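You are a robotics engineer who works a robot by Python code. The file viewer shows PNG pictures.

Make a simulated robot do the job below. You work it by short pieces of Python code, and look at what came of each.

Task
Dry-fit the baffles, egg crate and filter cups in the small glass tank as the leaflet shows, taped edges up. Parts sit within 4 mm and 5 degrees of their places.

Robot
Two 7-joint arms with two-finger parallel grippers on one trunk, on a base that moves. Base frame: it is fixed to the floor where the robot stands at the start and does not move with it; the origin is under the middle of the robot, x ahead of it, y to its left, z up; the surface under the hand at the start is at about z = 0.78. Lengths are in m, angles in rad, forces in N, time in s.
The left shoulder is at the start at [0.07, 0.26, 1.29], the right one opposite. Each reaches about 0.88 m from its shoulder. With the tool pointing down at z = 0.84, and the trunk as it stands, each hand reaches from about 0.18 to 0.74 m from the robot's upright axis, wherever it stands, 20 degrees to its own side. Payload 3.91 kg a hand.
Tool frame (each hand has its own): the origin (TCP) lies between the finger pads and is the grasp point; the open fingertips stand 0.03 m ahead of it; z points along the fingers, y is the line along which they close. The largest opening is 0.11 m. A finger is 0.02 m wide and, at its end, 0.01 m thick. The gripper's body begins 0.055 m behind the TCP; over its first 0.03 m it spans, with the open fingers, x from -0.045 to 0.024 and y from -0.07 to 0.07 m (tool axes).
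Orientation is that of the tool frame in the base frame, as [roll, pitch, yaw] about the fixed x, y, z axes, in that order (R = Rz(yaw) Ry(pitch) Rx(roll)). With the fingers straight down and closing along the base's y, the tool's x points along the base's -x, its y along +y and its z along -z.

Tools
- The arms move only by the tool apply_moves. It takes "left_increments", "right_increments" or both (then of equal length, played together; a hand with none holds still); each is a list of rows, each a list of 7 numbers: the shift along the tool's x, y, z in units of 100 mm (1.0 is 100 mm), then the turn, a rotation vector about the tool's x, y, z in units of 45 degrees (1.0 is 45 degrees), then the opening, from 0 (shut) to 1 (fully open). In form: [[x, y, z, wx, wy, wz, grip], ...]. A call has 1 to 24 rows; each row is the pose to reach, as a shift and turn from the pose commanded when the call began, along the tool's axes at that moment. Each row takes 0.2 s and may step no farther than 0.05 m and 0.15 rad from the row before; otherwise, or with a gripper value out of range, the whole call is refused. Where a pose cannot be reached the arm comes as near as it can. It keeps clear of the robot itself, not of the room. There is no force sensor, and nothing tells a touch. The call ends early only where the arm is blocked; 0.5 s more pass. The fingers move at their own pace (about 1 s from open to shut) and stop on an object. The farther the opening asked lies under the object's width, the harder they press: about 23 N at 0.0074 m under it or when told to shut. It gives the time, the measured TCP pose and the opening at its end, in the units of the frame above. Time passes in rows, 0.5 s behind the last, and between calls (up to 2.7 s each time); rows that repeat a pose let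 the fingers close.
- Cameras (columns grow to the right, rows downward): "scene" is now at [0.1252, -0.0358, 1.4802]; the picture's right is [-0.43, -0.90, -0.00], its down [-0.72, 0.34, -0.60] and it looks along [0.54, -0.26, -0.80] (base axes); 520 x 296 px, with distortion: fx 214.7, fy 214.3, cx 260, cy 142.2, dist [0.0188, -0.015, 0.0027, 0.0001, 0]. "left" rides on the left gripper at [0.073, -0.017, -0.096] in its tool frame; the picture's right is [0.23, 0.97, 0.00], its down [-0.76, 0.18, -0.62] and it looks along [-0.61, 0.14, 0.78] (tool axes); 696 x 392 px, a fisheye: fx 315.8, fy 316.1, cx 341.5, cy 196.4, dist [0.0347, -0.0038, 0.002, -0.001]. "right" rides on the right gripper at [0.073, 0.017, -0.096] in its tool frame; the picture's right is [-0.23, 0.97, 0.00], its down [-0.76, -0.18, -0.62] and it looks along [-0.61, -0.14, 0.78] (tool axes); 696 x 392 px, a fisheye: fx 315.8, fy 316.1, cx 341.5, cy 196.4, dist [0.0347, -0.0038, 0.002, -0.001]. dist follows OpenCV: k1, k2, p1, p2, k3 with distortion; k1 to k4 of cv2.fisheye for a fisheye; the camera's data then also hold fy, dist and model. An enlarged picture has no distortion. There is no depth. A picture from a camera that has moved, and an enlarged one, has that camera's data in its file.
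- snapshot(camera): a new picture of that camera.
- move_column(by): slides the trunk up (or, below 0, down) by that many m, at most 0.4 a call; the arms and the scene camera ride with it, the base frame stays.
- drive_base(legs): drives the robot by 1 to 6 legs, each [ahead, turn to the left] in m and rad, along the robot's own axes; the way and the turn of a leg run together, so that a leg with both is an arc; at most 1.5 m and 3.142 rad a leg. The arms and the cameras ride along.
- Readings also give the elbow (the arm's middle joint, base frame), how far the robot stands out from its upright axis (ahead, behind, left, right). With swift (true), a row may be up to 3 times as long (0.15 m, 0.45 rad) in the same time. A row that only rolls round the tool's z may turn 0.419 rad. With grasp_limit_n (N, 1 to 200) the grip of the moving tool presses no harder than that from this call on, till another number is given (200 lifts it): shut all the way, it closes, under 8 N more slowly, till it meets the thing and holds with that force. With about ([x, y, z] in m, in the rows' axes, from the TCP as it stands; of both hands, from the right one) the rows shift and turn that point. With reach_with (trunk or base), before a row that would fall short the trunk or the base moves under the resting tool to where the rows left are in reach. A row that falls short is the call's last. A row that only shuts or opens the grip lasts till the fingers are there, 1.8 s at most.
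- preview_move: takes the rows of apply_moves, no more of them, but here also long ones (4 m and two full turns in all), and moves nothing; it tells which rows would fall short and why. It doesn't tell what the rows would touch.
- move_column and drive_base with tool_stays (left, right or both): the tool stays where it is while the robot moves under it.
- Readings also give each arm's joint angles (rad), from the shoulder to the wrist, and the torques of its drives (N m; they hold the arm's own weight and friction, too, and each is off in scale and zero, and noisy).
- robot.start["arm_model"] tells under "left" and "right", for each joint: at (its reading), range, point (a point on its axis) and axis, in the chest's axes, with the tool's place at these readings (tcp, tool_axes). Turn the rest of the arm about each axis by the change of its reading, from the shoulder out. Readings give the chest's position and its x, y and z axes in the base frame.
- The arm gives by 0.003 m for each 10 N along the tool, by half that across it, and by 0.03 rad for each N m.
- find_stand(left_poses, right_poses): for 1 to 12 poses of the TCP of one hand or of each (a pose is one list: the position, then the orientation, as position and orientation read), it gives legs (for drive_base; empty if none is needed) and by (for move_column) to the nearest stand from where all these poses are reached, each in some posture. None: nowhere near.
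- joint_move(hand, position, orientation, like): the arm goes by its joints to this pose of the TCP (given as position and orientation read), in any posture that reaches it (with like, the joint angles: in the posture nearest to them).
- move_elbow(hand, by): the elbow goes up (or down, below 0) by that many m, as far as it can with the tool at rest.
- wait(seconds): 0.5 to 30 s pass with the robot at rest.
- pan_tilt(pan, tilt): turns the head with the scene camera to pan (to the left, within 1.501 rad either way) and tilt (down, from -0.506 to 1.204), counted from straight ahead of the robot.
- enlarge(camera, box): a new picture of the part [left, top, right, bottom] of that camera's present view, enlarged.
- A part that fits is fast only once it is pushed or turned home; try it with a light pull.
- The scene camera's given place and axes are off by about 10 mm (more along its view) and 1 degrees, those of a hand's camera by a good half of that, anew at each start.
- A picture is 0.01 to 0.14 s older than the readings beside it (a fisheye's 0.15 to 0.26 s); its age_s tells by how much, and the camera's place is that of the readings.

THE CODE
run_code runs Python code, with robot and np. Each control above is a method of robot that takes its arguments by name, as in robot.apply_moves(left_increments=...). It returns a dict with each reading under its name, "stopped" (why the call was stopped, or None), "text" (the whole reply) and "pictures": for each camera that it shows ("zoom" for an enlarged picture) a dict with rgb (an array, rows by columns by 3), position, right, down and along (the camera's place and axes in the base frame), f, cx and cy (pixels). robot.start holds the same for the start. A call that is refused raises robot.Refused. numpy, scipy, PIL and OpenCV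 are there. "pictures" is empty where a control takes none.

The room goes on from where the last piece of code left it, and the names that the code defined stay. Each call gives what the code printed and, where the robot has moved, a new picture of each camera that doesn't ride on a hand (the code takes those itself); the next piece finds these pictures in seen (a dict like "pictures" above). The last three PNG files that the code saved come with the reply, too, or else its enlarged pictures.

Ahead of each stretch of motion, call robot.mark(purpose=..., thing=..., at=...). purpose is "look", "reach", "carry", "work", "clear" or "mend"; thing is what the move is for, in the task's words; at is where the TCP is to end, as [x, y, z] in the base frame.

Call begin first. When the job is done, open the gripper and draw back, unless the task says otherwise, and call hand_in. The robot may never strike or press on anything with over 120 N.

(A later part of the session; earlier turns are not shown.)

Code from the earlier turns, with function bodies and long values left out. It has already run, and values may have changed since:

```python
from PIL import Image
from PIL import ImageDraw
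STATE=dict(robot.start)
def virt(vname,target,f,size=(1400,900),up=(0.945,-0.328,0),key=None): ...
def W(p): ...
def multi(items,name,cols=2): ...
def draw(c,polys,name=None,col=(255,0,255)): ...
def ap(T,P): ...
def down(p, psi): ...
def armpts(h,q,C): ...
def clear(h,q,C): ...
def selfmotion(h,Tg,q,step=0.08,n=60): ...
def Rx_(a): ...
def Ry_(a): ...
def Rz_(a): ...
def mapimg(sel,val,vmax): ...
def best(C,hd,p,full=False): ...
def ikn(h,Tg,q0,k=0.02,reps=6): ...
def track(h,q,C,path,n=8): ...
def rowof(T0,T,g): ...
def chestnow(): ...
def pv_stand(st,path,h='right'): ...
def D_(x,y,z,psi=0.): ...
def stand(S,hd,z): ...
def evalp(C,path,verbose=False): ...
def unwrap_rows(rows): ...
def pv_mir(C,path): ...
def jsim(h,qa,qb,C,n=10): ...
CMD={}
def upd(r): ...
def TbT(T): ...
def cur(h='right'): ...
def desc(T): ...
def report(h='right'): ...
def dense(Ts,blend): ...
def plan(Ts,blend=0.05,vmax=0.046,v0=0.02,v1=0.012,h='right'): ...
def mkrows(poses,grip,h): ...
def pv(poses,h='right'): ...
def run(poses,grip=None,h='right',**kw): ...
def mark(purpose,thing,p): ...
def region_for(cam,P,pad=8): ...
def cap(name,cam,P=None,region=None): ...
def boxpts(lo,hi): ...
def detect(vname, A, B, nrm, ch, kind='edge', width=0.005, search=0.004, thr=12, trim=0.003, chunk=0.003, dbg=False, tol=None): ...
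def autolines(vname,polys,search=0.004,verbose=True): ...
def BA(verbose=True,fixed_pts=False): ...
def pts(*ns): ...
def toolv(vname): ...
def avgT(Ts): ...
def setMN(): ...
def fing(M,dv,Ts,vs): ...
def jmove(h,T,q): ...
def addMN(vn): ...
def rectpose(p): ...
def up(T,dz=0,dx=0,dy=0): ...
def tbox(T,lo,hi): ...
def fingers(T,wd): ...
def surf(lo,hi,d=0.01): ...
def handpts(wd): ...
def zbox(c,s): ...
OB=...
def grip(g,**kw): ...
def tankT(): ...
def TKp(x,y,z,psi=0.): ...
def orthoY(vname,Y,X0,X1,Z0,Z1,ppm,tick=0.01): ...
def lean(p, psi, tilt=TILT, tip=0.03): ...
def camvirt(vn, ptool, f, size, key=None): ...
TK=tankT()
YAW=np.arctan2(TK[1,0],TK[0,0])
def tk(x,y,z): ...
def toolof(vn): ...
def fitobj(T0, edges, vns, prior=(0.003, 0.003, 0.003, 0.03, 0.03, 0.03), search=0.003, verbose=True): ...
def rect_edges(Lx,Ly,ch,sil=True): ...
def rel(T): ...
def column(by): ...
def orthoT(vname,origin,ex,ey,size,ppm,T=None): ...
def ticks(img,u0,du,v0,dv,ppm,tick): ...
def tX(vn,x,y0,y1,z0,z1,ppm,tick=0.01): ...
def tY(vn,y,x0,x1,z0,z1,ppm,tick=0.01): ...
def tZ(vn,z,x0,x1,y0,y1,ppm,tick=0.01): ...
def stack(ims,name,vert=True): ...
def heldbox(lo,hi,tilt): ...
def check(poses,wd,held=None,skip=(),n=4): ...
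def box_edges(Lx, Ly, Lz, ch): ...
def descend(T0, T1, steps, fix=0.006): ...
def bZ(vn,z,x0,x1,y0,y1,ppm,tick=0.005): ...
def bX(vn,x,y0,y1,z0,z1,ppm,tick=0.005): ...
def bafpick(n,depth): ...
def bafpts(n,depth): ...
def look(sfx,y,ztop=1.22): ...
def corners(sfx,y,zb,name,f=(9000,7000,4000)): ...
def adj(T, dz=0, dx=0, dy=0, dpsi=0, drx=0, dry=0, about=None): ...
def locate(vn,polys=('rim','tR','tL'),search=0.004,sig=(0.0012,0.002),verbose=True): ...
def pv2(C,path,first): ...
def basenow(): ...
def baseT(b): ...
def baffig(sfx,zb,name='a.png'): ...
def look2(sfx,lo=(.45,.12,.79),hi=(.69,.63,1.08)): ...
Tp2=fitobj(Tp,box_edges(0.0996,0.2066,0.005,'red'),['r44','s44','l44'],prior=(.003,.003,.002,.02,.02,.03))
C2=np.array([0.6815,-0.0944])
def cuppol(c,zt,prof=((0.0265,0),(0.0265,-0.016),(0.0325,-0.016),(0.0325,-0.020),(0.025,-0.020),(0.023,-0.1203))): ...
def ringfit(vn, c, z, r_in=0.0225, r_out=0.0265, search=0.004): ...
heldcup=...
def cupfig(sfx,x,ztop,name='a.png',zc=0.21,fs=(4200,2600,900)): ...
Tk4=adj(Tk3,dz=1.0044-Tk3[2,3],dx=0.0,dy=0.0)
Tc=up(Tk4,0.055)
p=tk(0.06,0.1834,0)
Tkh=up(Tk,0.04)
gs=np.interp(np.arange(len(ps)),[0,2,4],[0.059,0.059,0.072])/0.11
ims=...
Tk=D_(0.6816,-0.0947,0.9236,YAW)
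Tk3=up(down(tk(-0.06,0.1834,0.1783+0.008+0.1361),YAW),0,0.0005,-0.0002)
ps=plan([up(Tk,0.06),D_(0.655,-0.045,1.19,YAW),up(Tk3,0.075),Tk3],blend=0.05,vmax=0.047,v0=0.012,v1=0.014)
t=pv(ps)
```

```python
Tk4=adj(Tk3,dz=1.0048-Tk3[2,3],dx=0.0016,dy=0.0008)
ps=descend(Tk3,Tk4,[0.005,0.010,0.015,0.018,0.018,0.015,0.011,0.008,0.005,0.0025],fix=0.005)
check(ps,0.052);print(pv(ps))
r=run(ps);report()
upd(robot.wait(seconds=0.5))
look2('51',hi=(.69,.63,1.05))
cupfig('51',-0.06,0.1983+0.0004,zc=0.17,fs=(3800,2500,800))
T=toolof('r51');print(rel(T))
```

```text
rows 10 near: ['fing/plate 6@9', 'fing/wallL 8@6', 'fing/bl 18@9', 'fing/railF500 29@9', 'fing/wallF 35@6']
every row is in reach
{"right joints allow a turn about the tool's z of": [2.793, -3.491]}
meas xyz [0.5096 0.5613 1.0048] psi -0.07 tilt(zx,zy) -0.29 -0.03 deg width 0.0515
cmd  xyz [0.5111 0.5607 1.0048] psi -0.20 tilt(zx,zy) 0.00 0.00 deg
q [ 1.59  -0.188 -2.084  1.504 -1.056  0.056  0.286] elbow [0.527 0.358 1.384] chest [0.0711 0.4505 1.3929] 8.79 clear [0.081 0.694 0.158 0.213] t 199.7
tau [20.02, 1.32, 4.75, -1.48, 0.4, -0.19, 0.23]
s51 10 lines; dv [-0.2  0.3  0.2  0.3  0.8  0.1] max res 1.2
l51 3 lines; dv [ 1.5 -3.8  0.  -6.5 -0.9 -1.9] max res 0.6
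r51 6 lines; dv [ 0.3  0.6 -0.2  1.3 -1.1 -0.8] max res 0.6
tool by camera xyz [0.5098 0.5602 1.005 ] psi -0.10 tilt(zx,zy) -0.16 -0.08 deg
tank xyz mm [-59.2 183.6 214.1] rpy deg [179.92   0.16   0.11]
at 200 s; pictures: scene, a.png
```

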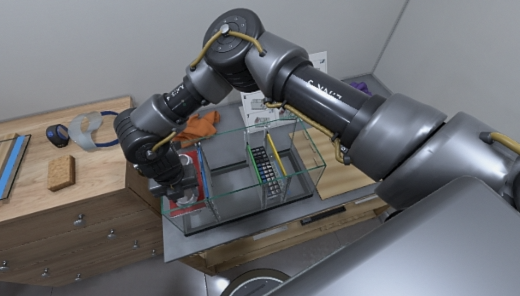

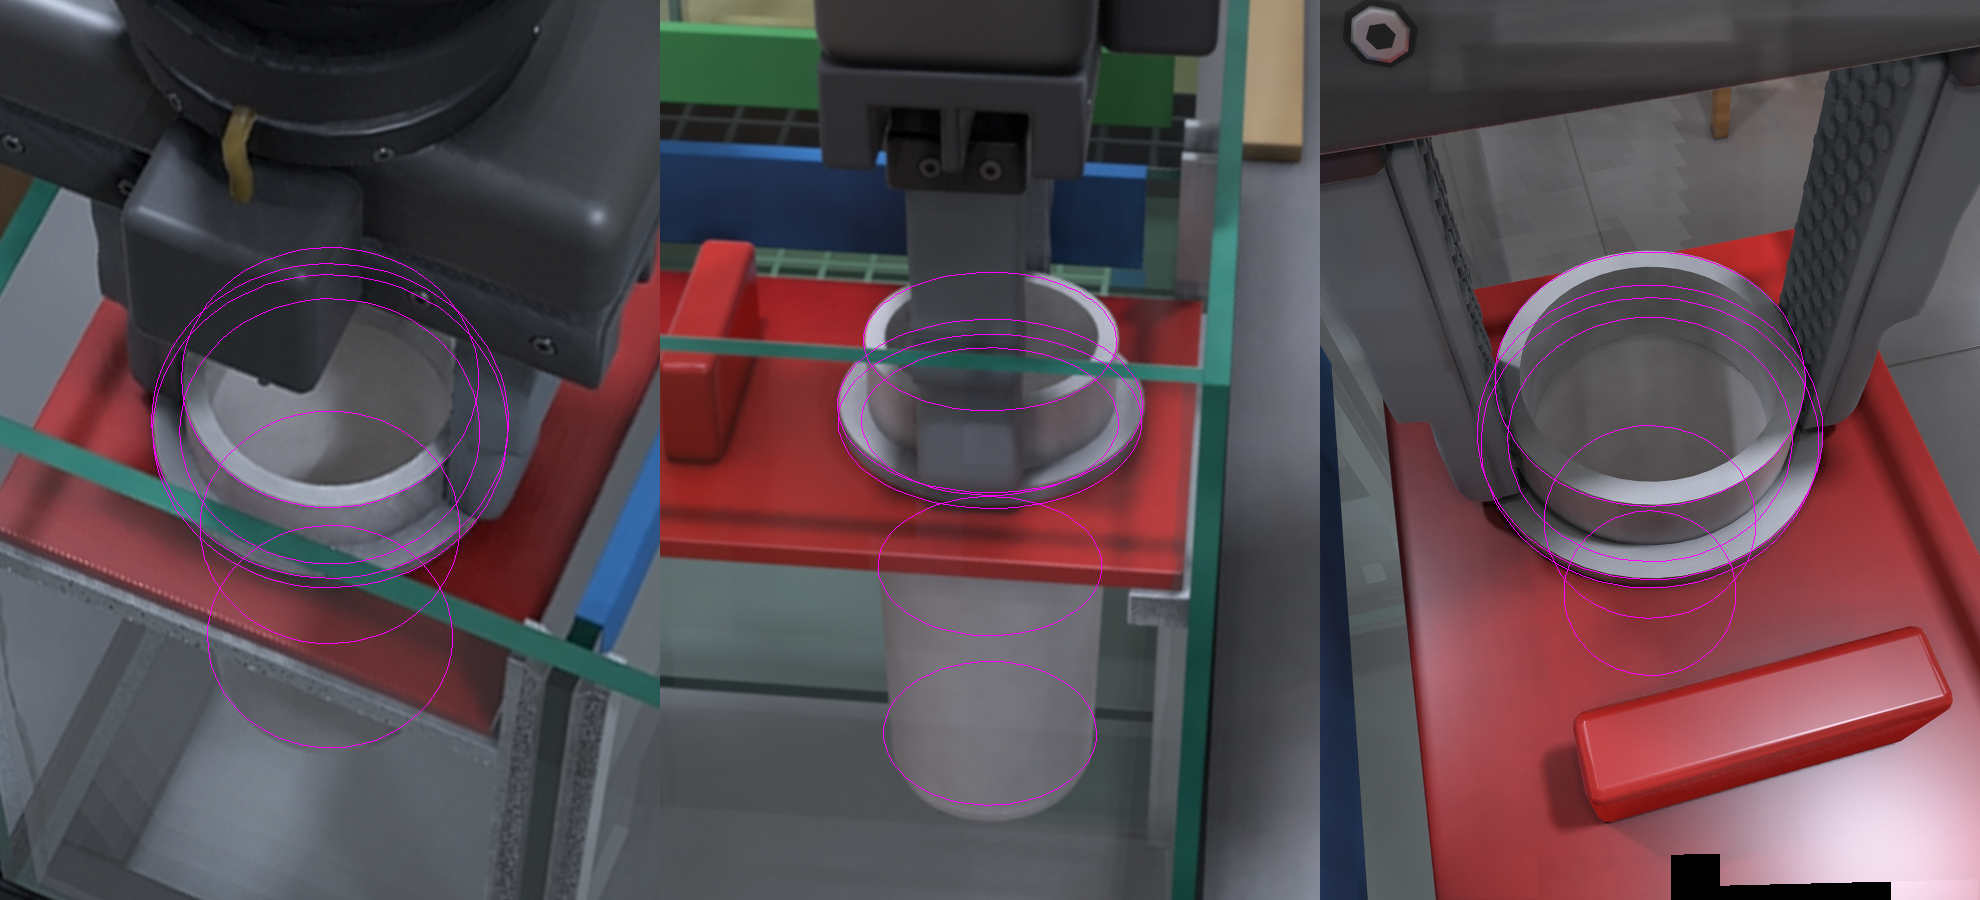

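```python
Te=D_(0.56,0.42,1.24,YAW)
p0=[Tk4,up(Tk4,0.008),up(Tk4,0.026),up(Tk4,0.055)]
sv=CMD['right'];CMD['right']=p0[-1];p1=plan([up(Tk4,0.12),Te],blend=0.05,vmax=0.046,v0=0.04,v1=0.016);CMD['right']=sv
ps=p0+p1;gs=np.interp(np.arange(len(ps)),[0,4,len(ps)-2],[0.059,0.059,0.11])/0.11
check(ps,0.059);t=pv(ps);print(t);assert t.startswith('every row')
mark('clear','filter cup',Te[:3,3])
r=run(ps,list(np.minimum(gs,1.0)));report()
upd(robot.wait(seconds=1.0))
look2('52',hi=(.69,.63,1.05))
ims=[virt(c+'52',W([0.568,0.39,0.92]),f,(1000,750),up=(0,0,1) if c!='r' else tuple(W([1,0,0])))['img'] for c,f in zip('slr',(1350,1500,650))]
cap('sL','scene',boxpts((.82,-.14,.78),(1.0,.3,1.12)))
ims.append(virt('sL',W([0.9,0.08,0.93]),2200,(1000,750),up=(0,0,1))['img'])
multi(ims,'a.png',2)
```

```text
rows 12 near: ['fing/wallL 5@0', 'fing/plate 6@0', 'fing/bl 15@0', 'fing/railF500 28@0', 'fing/wallF 35@0']
every row is in reach
{"right joints allow a turn about the tool's z of": [2.793, -3.316]}
meas xyz [0.5578 0.4197 1.241 ] psi -0.07 tilt(zx,zy) 0.23 -0.03 deg width 0.1094
cmd  xyz [0.56 0.42 1.24] psi -0.20 tilt(zx,zy) 0.00 0.00 deg
q [ 2.053  0.26  -1.88   1.906 -1.25   0.375  0.218] elbow [0.522 0.189 1.561] chest [0.071  0.4498 1.3943] 8.79 clear [0.32  0.677 0.159 0.216] t 203.5
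tau [19.97, 1.71, 4.82, -2.94, 0.32, -0.04, 0.34]
s52 10 lines; dv [-0.3  0.3  0.1  0.4  0.8  0. ] max res 1.6
l52 3 lines; dv [ 1.5 -3.8  0.  -6.5 -1.  -1.7] max res 0.7
r52 11 lines; dv [ 1.  -0.   0.4  0.4 -0.4  0. ] max res 0.9
tool by camera xyz [0.5589 0.4193 1.2401] psi -0.13 tilt(zx,zy) 0.26 -0.04 deg
at 205 s; pictures: scene, a.png
```

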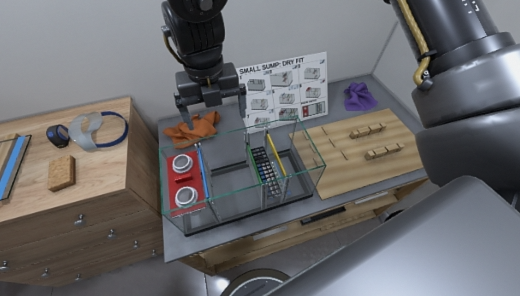

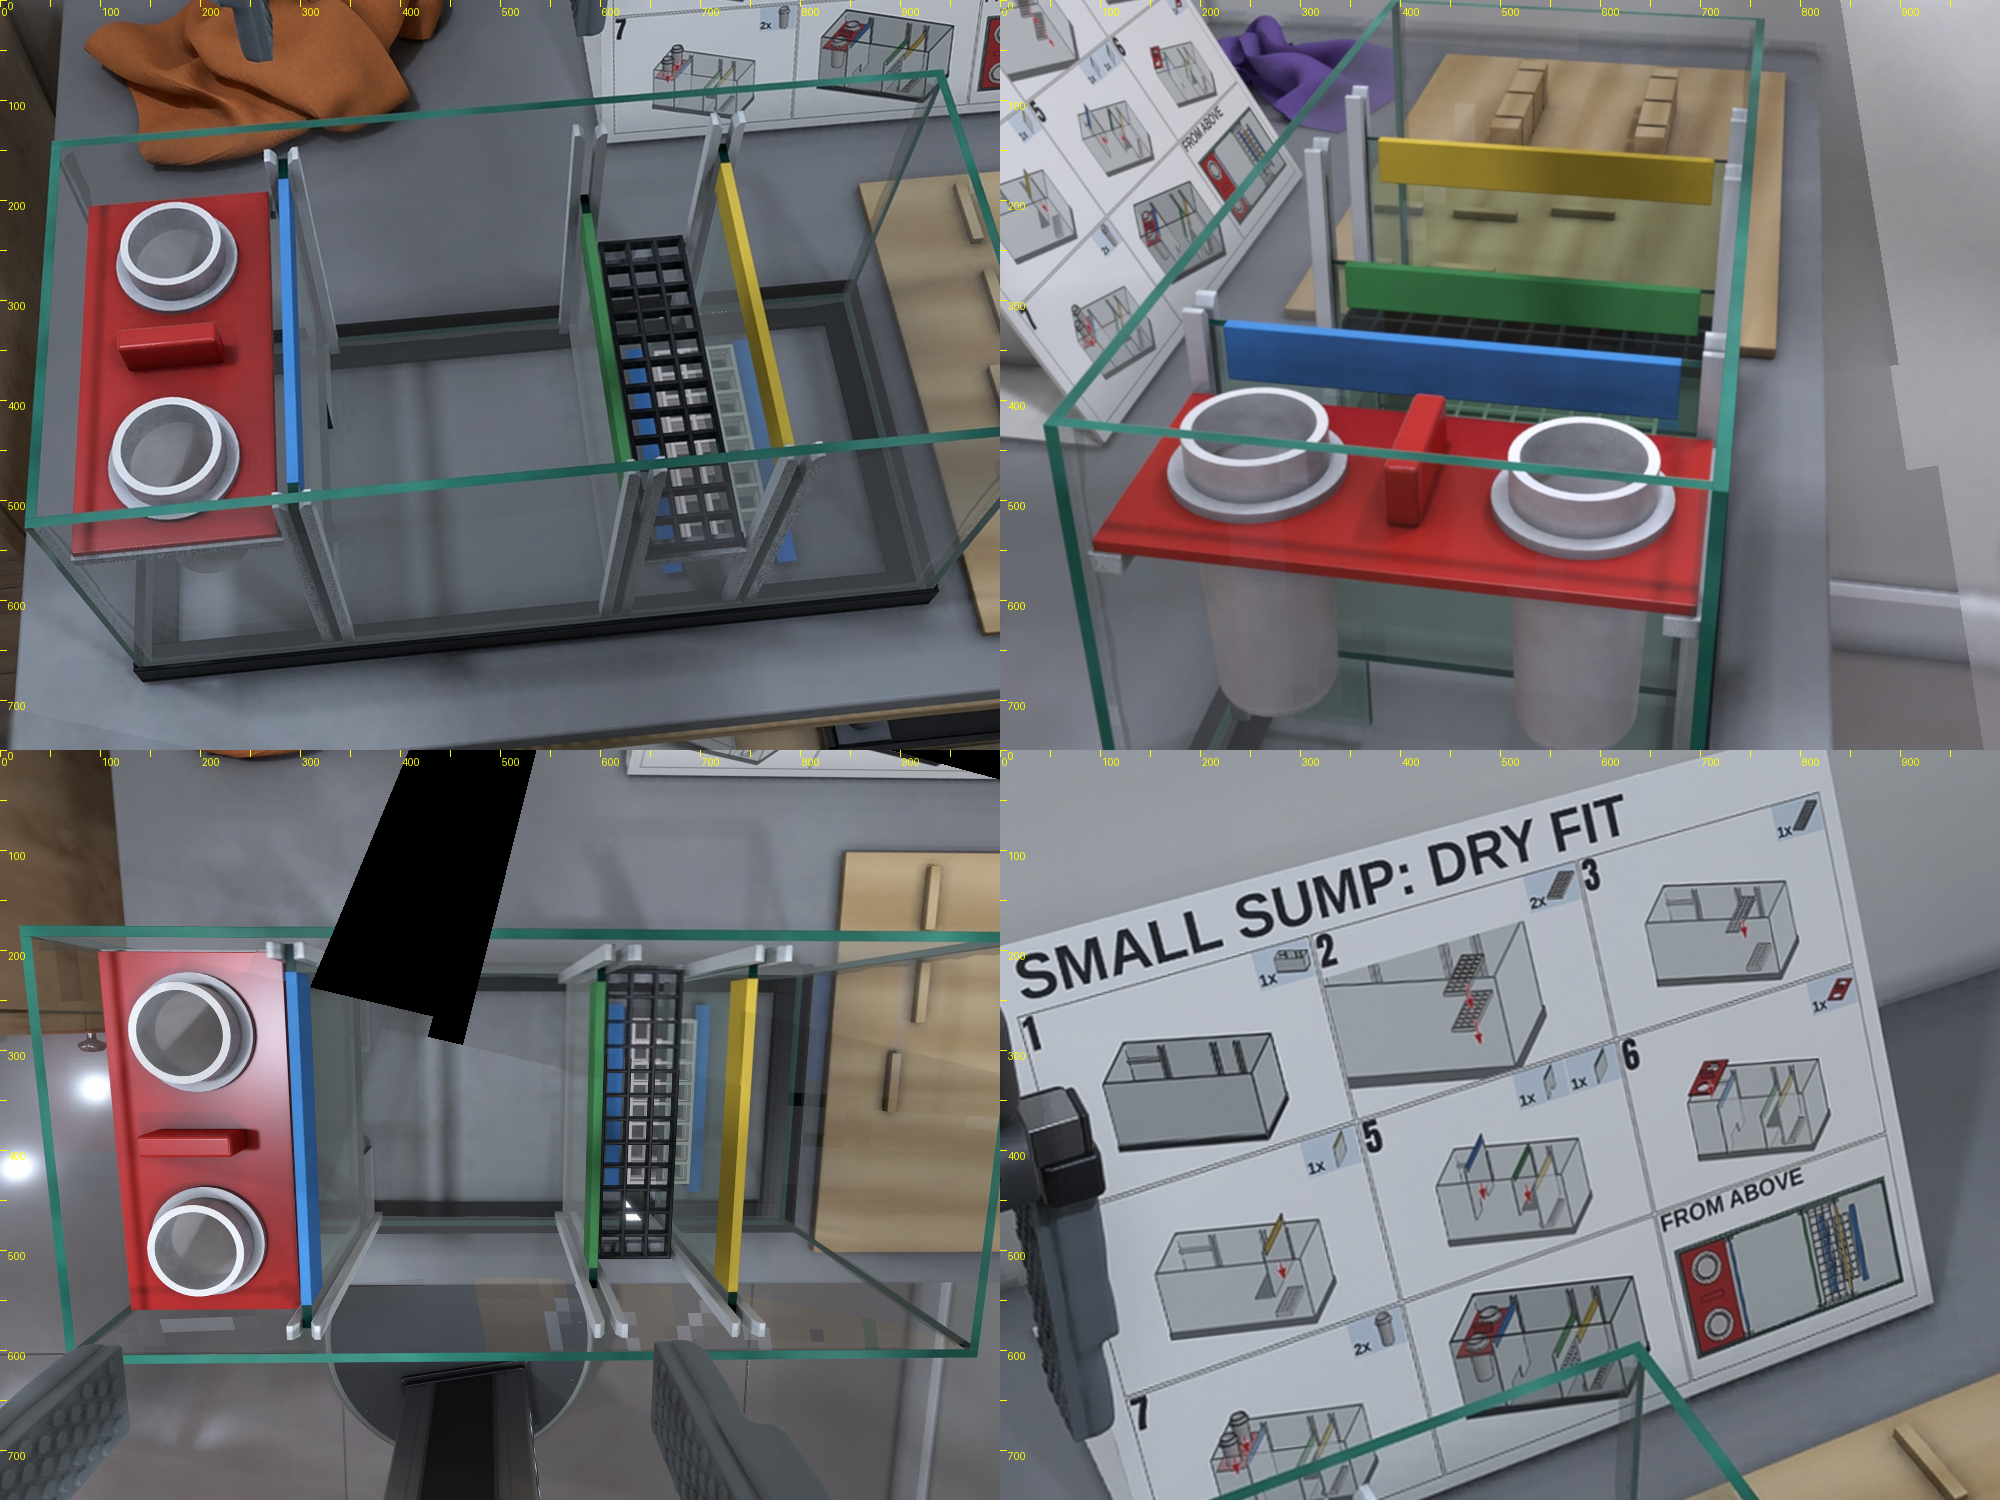

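```python
iT=np.linalg.inv(TK)
for x in(0.06,-0.06):
    for vn in('r52','s52'):
        c,rr,n=ringfit(vn,tk(x,0.1834,0)[:2],TK[2,3]+0.1983);print('cup',vn,(ap(iT,[*c,0])[:2]*1000).round(1),n)
print('plate',rel(fitobj(Tp2,box_edges(0.0996,0.2066,0.005,'red'),['r52','s52'],verbose=False)))
ppm=3600
def panel(vn,z,yc,hw,hx):
    y0,y1=yc-0.045 if hw<0.04 else yc-0.06,yc+0.045 if hw<0.04 else yc+0.06
    im=tZ(vn,z,-0.12,0.12,y0,y1,ppm,0.02);d=ImageDraw.Draw(im)
    d.rectangle([(y1-yc-hw)*ppm,(0.12-hx)*ppm,(y1-yc+hw)*ppm,(0.12+hx)*ppm],outline=(255,0,255));return im
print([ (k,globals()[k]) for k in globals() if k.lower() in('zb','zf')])
for vn,nm in(('r52','a.png'),('s52','b.png')):
    stack([panel(vn,0.205,0.122,0.0025,0.10375),panel(vn,0.150,-0.0461,0.0025,0.10375),panel(vn,0.1865,-0.122,0.0025,0.10375),panel(vn,0.101,-0.084,0.0275,0.103),panel(vn,0.0165,-0.122,0.0275,0.08)],nm,False)
```

```text
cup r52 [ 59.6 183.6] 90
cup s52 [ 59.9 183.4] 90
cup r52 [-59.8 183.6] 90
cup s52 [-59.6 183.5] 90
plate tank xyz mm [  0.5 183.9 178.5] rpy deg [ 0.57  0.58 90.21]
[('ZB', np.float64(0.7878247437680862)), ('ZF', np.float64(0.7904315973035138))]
at 205 s; pictures: a.png, b.png
```

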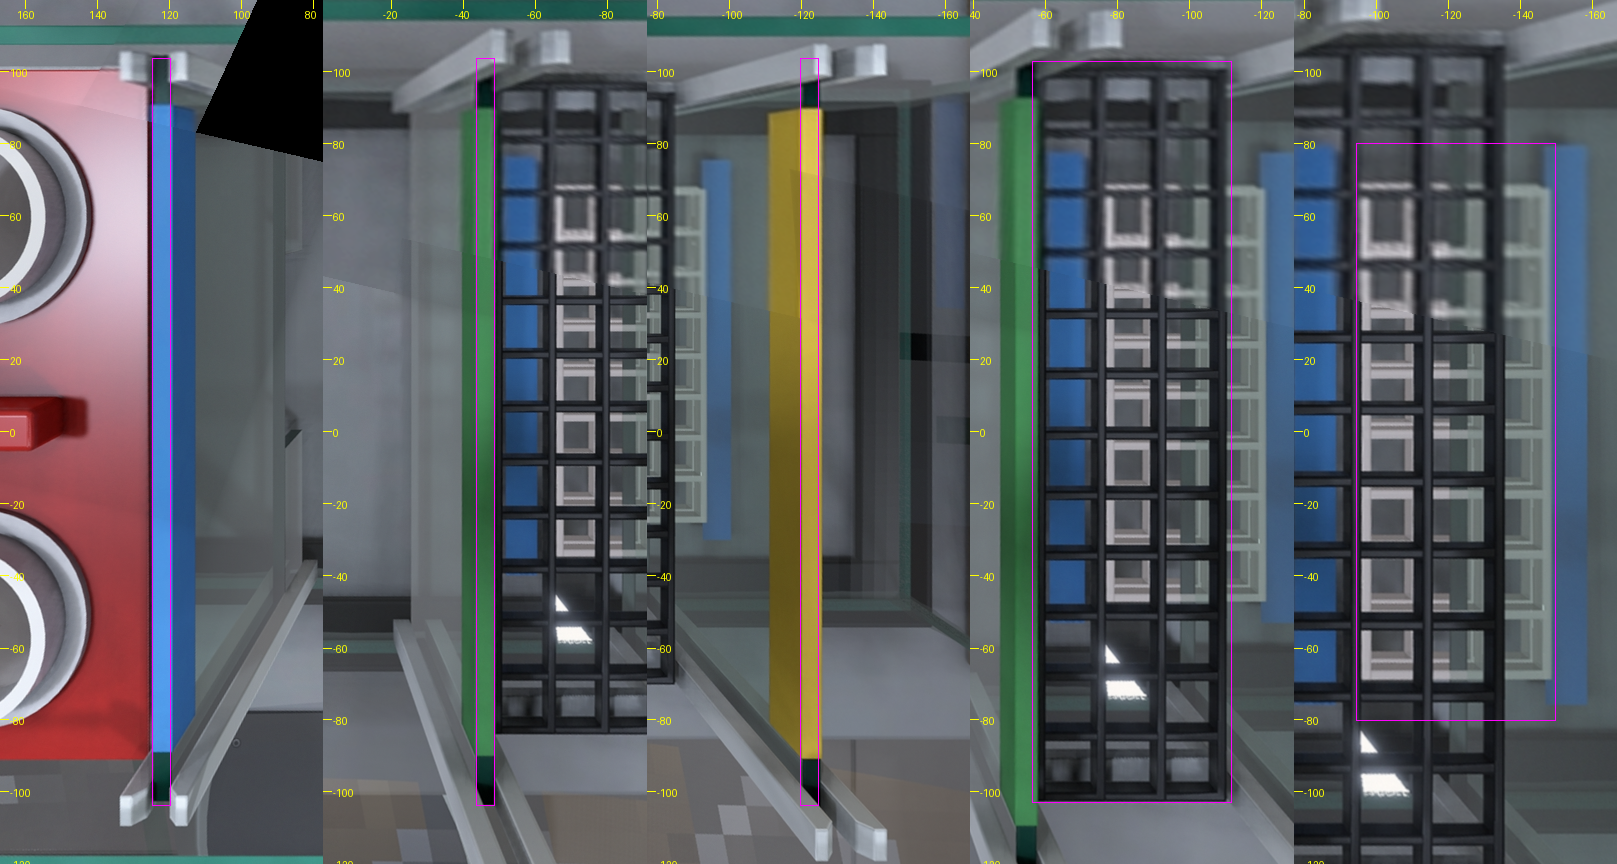

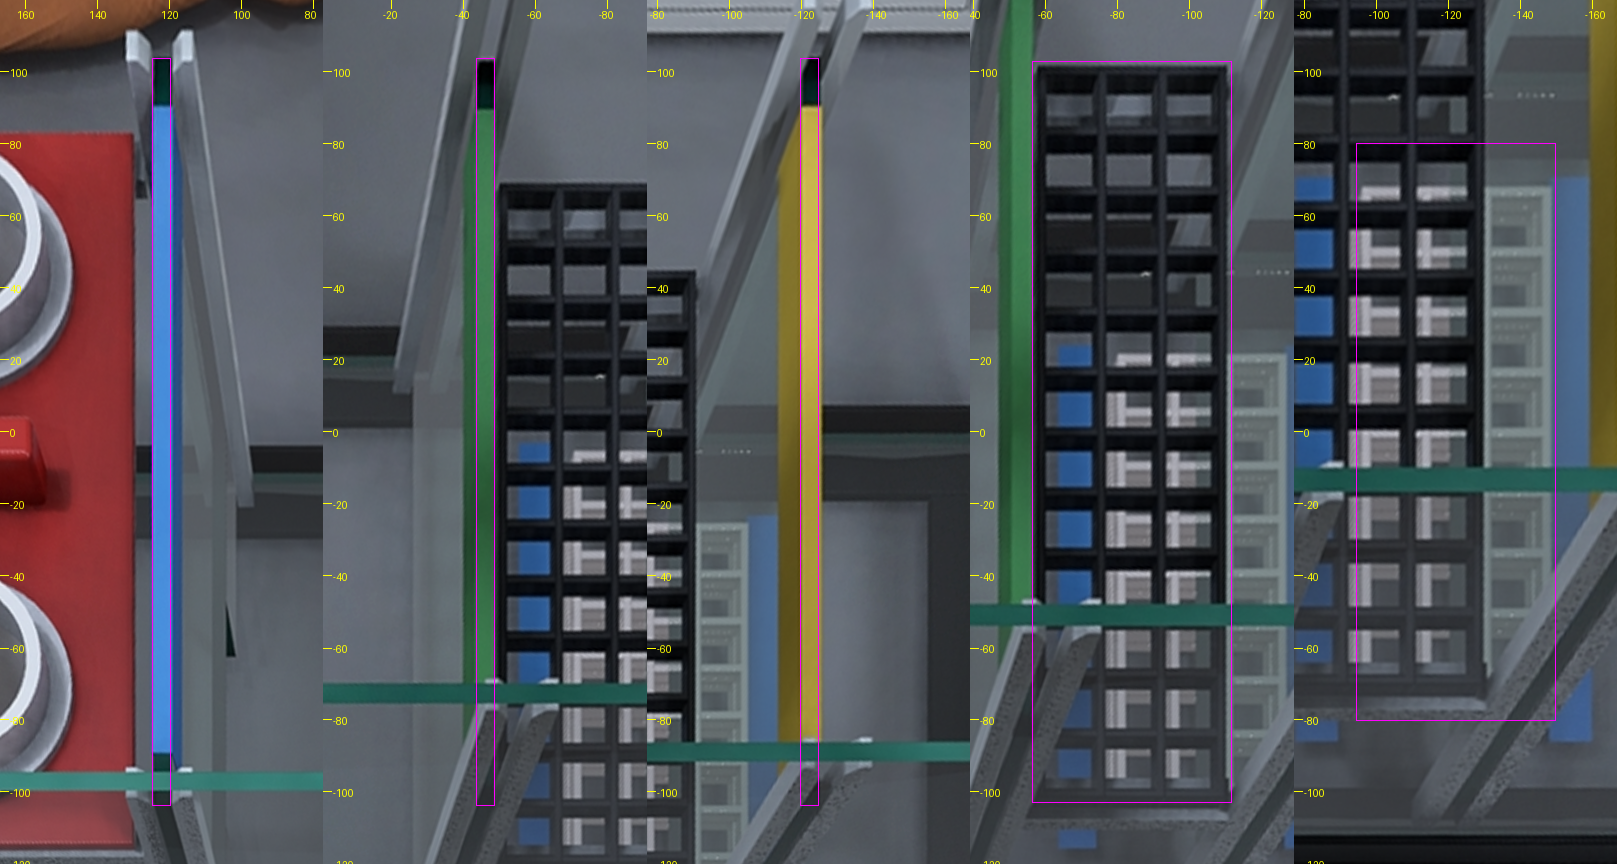

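Request:
hand_in()

```text
Handed in.
```

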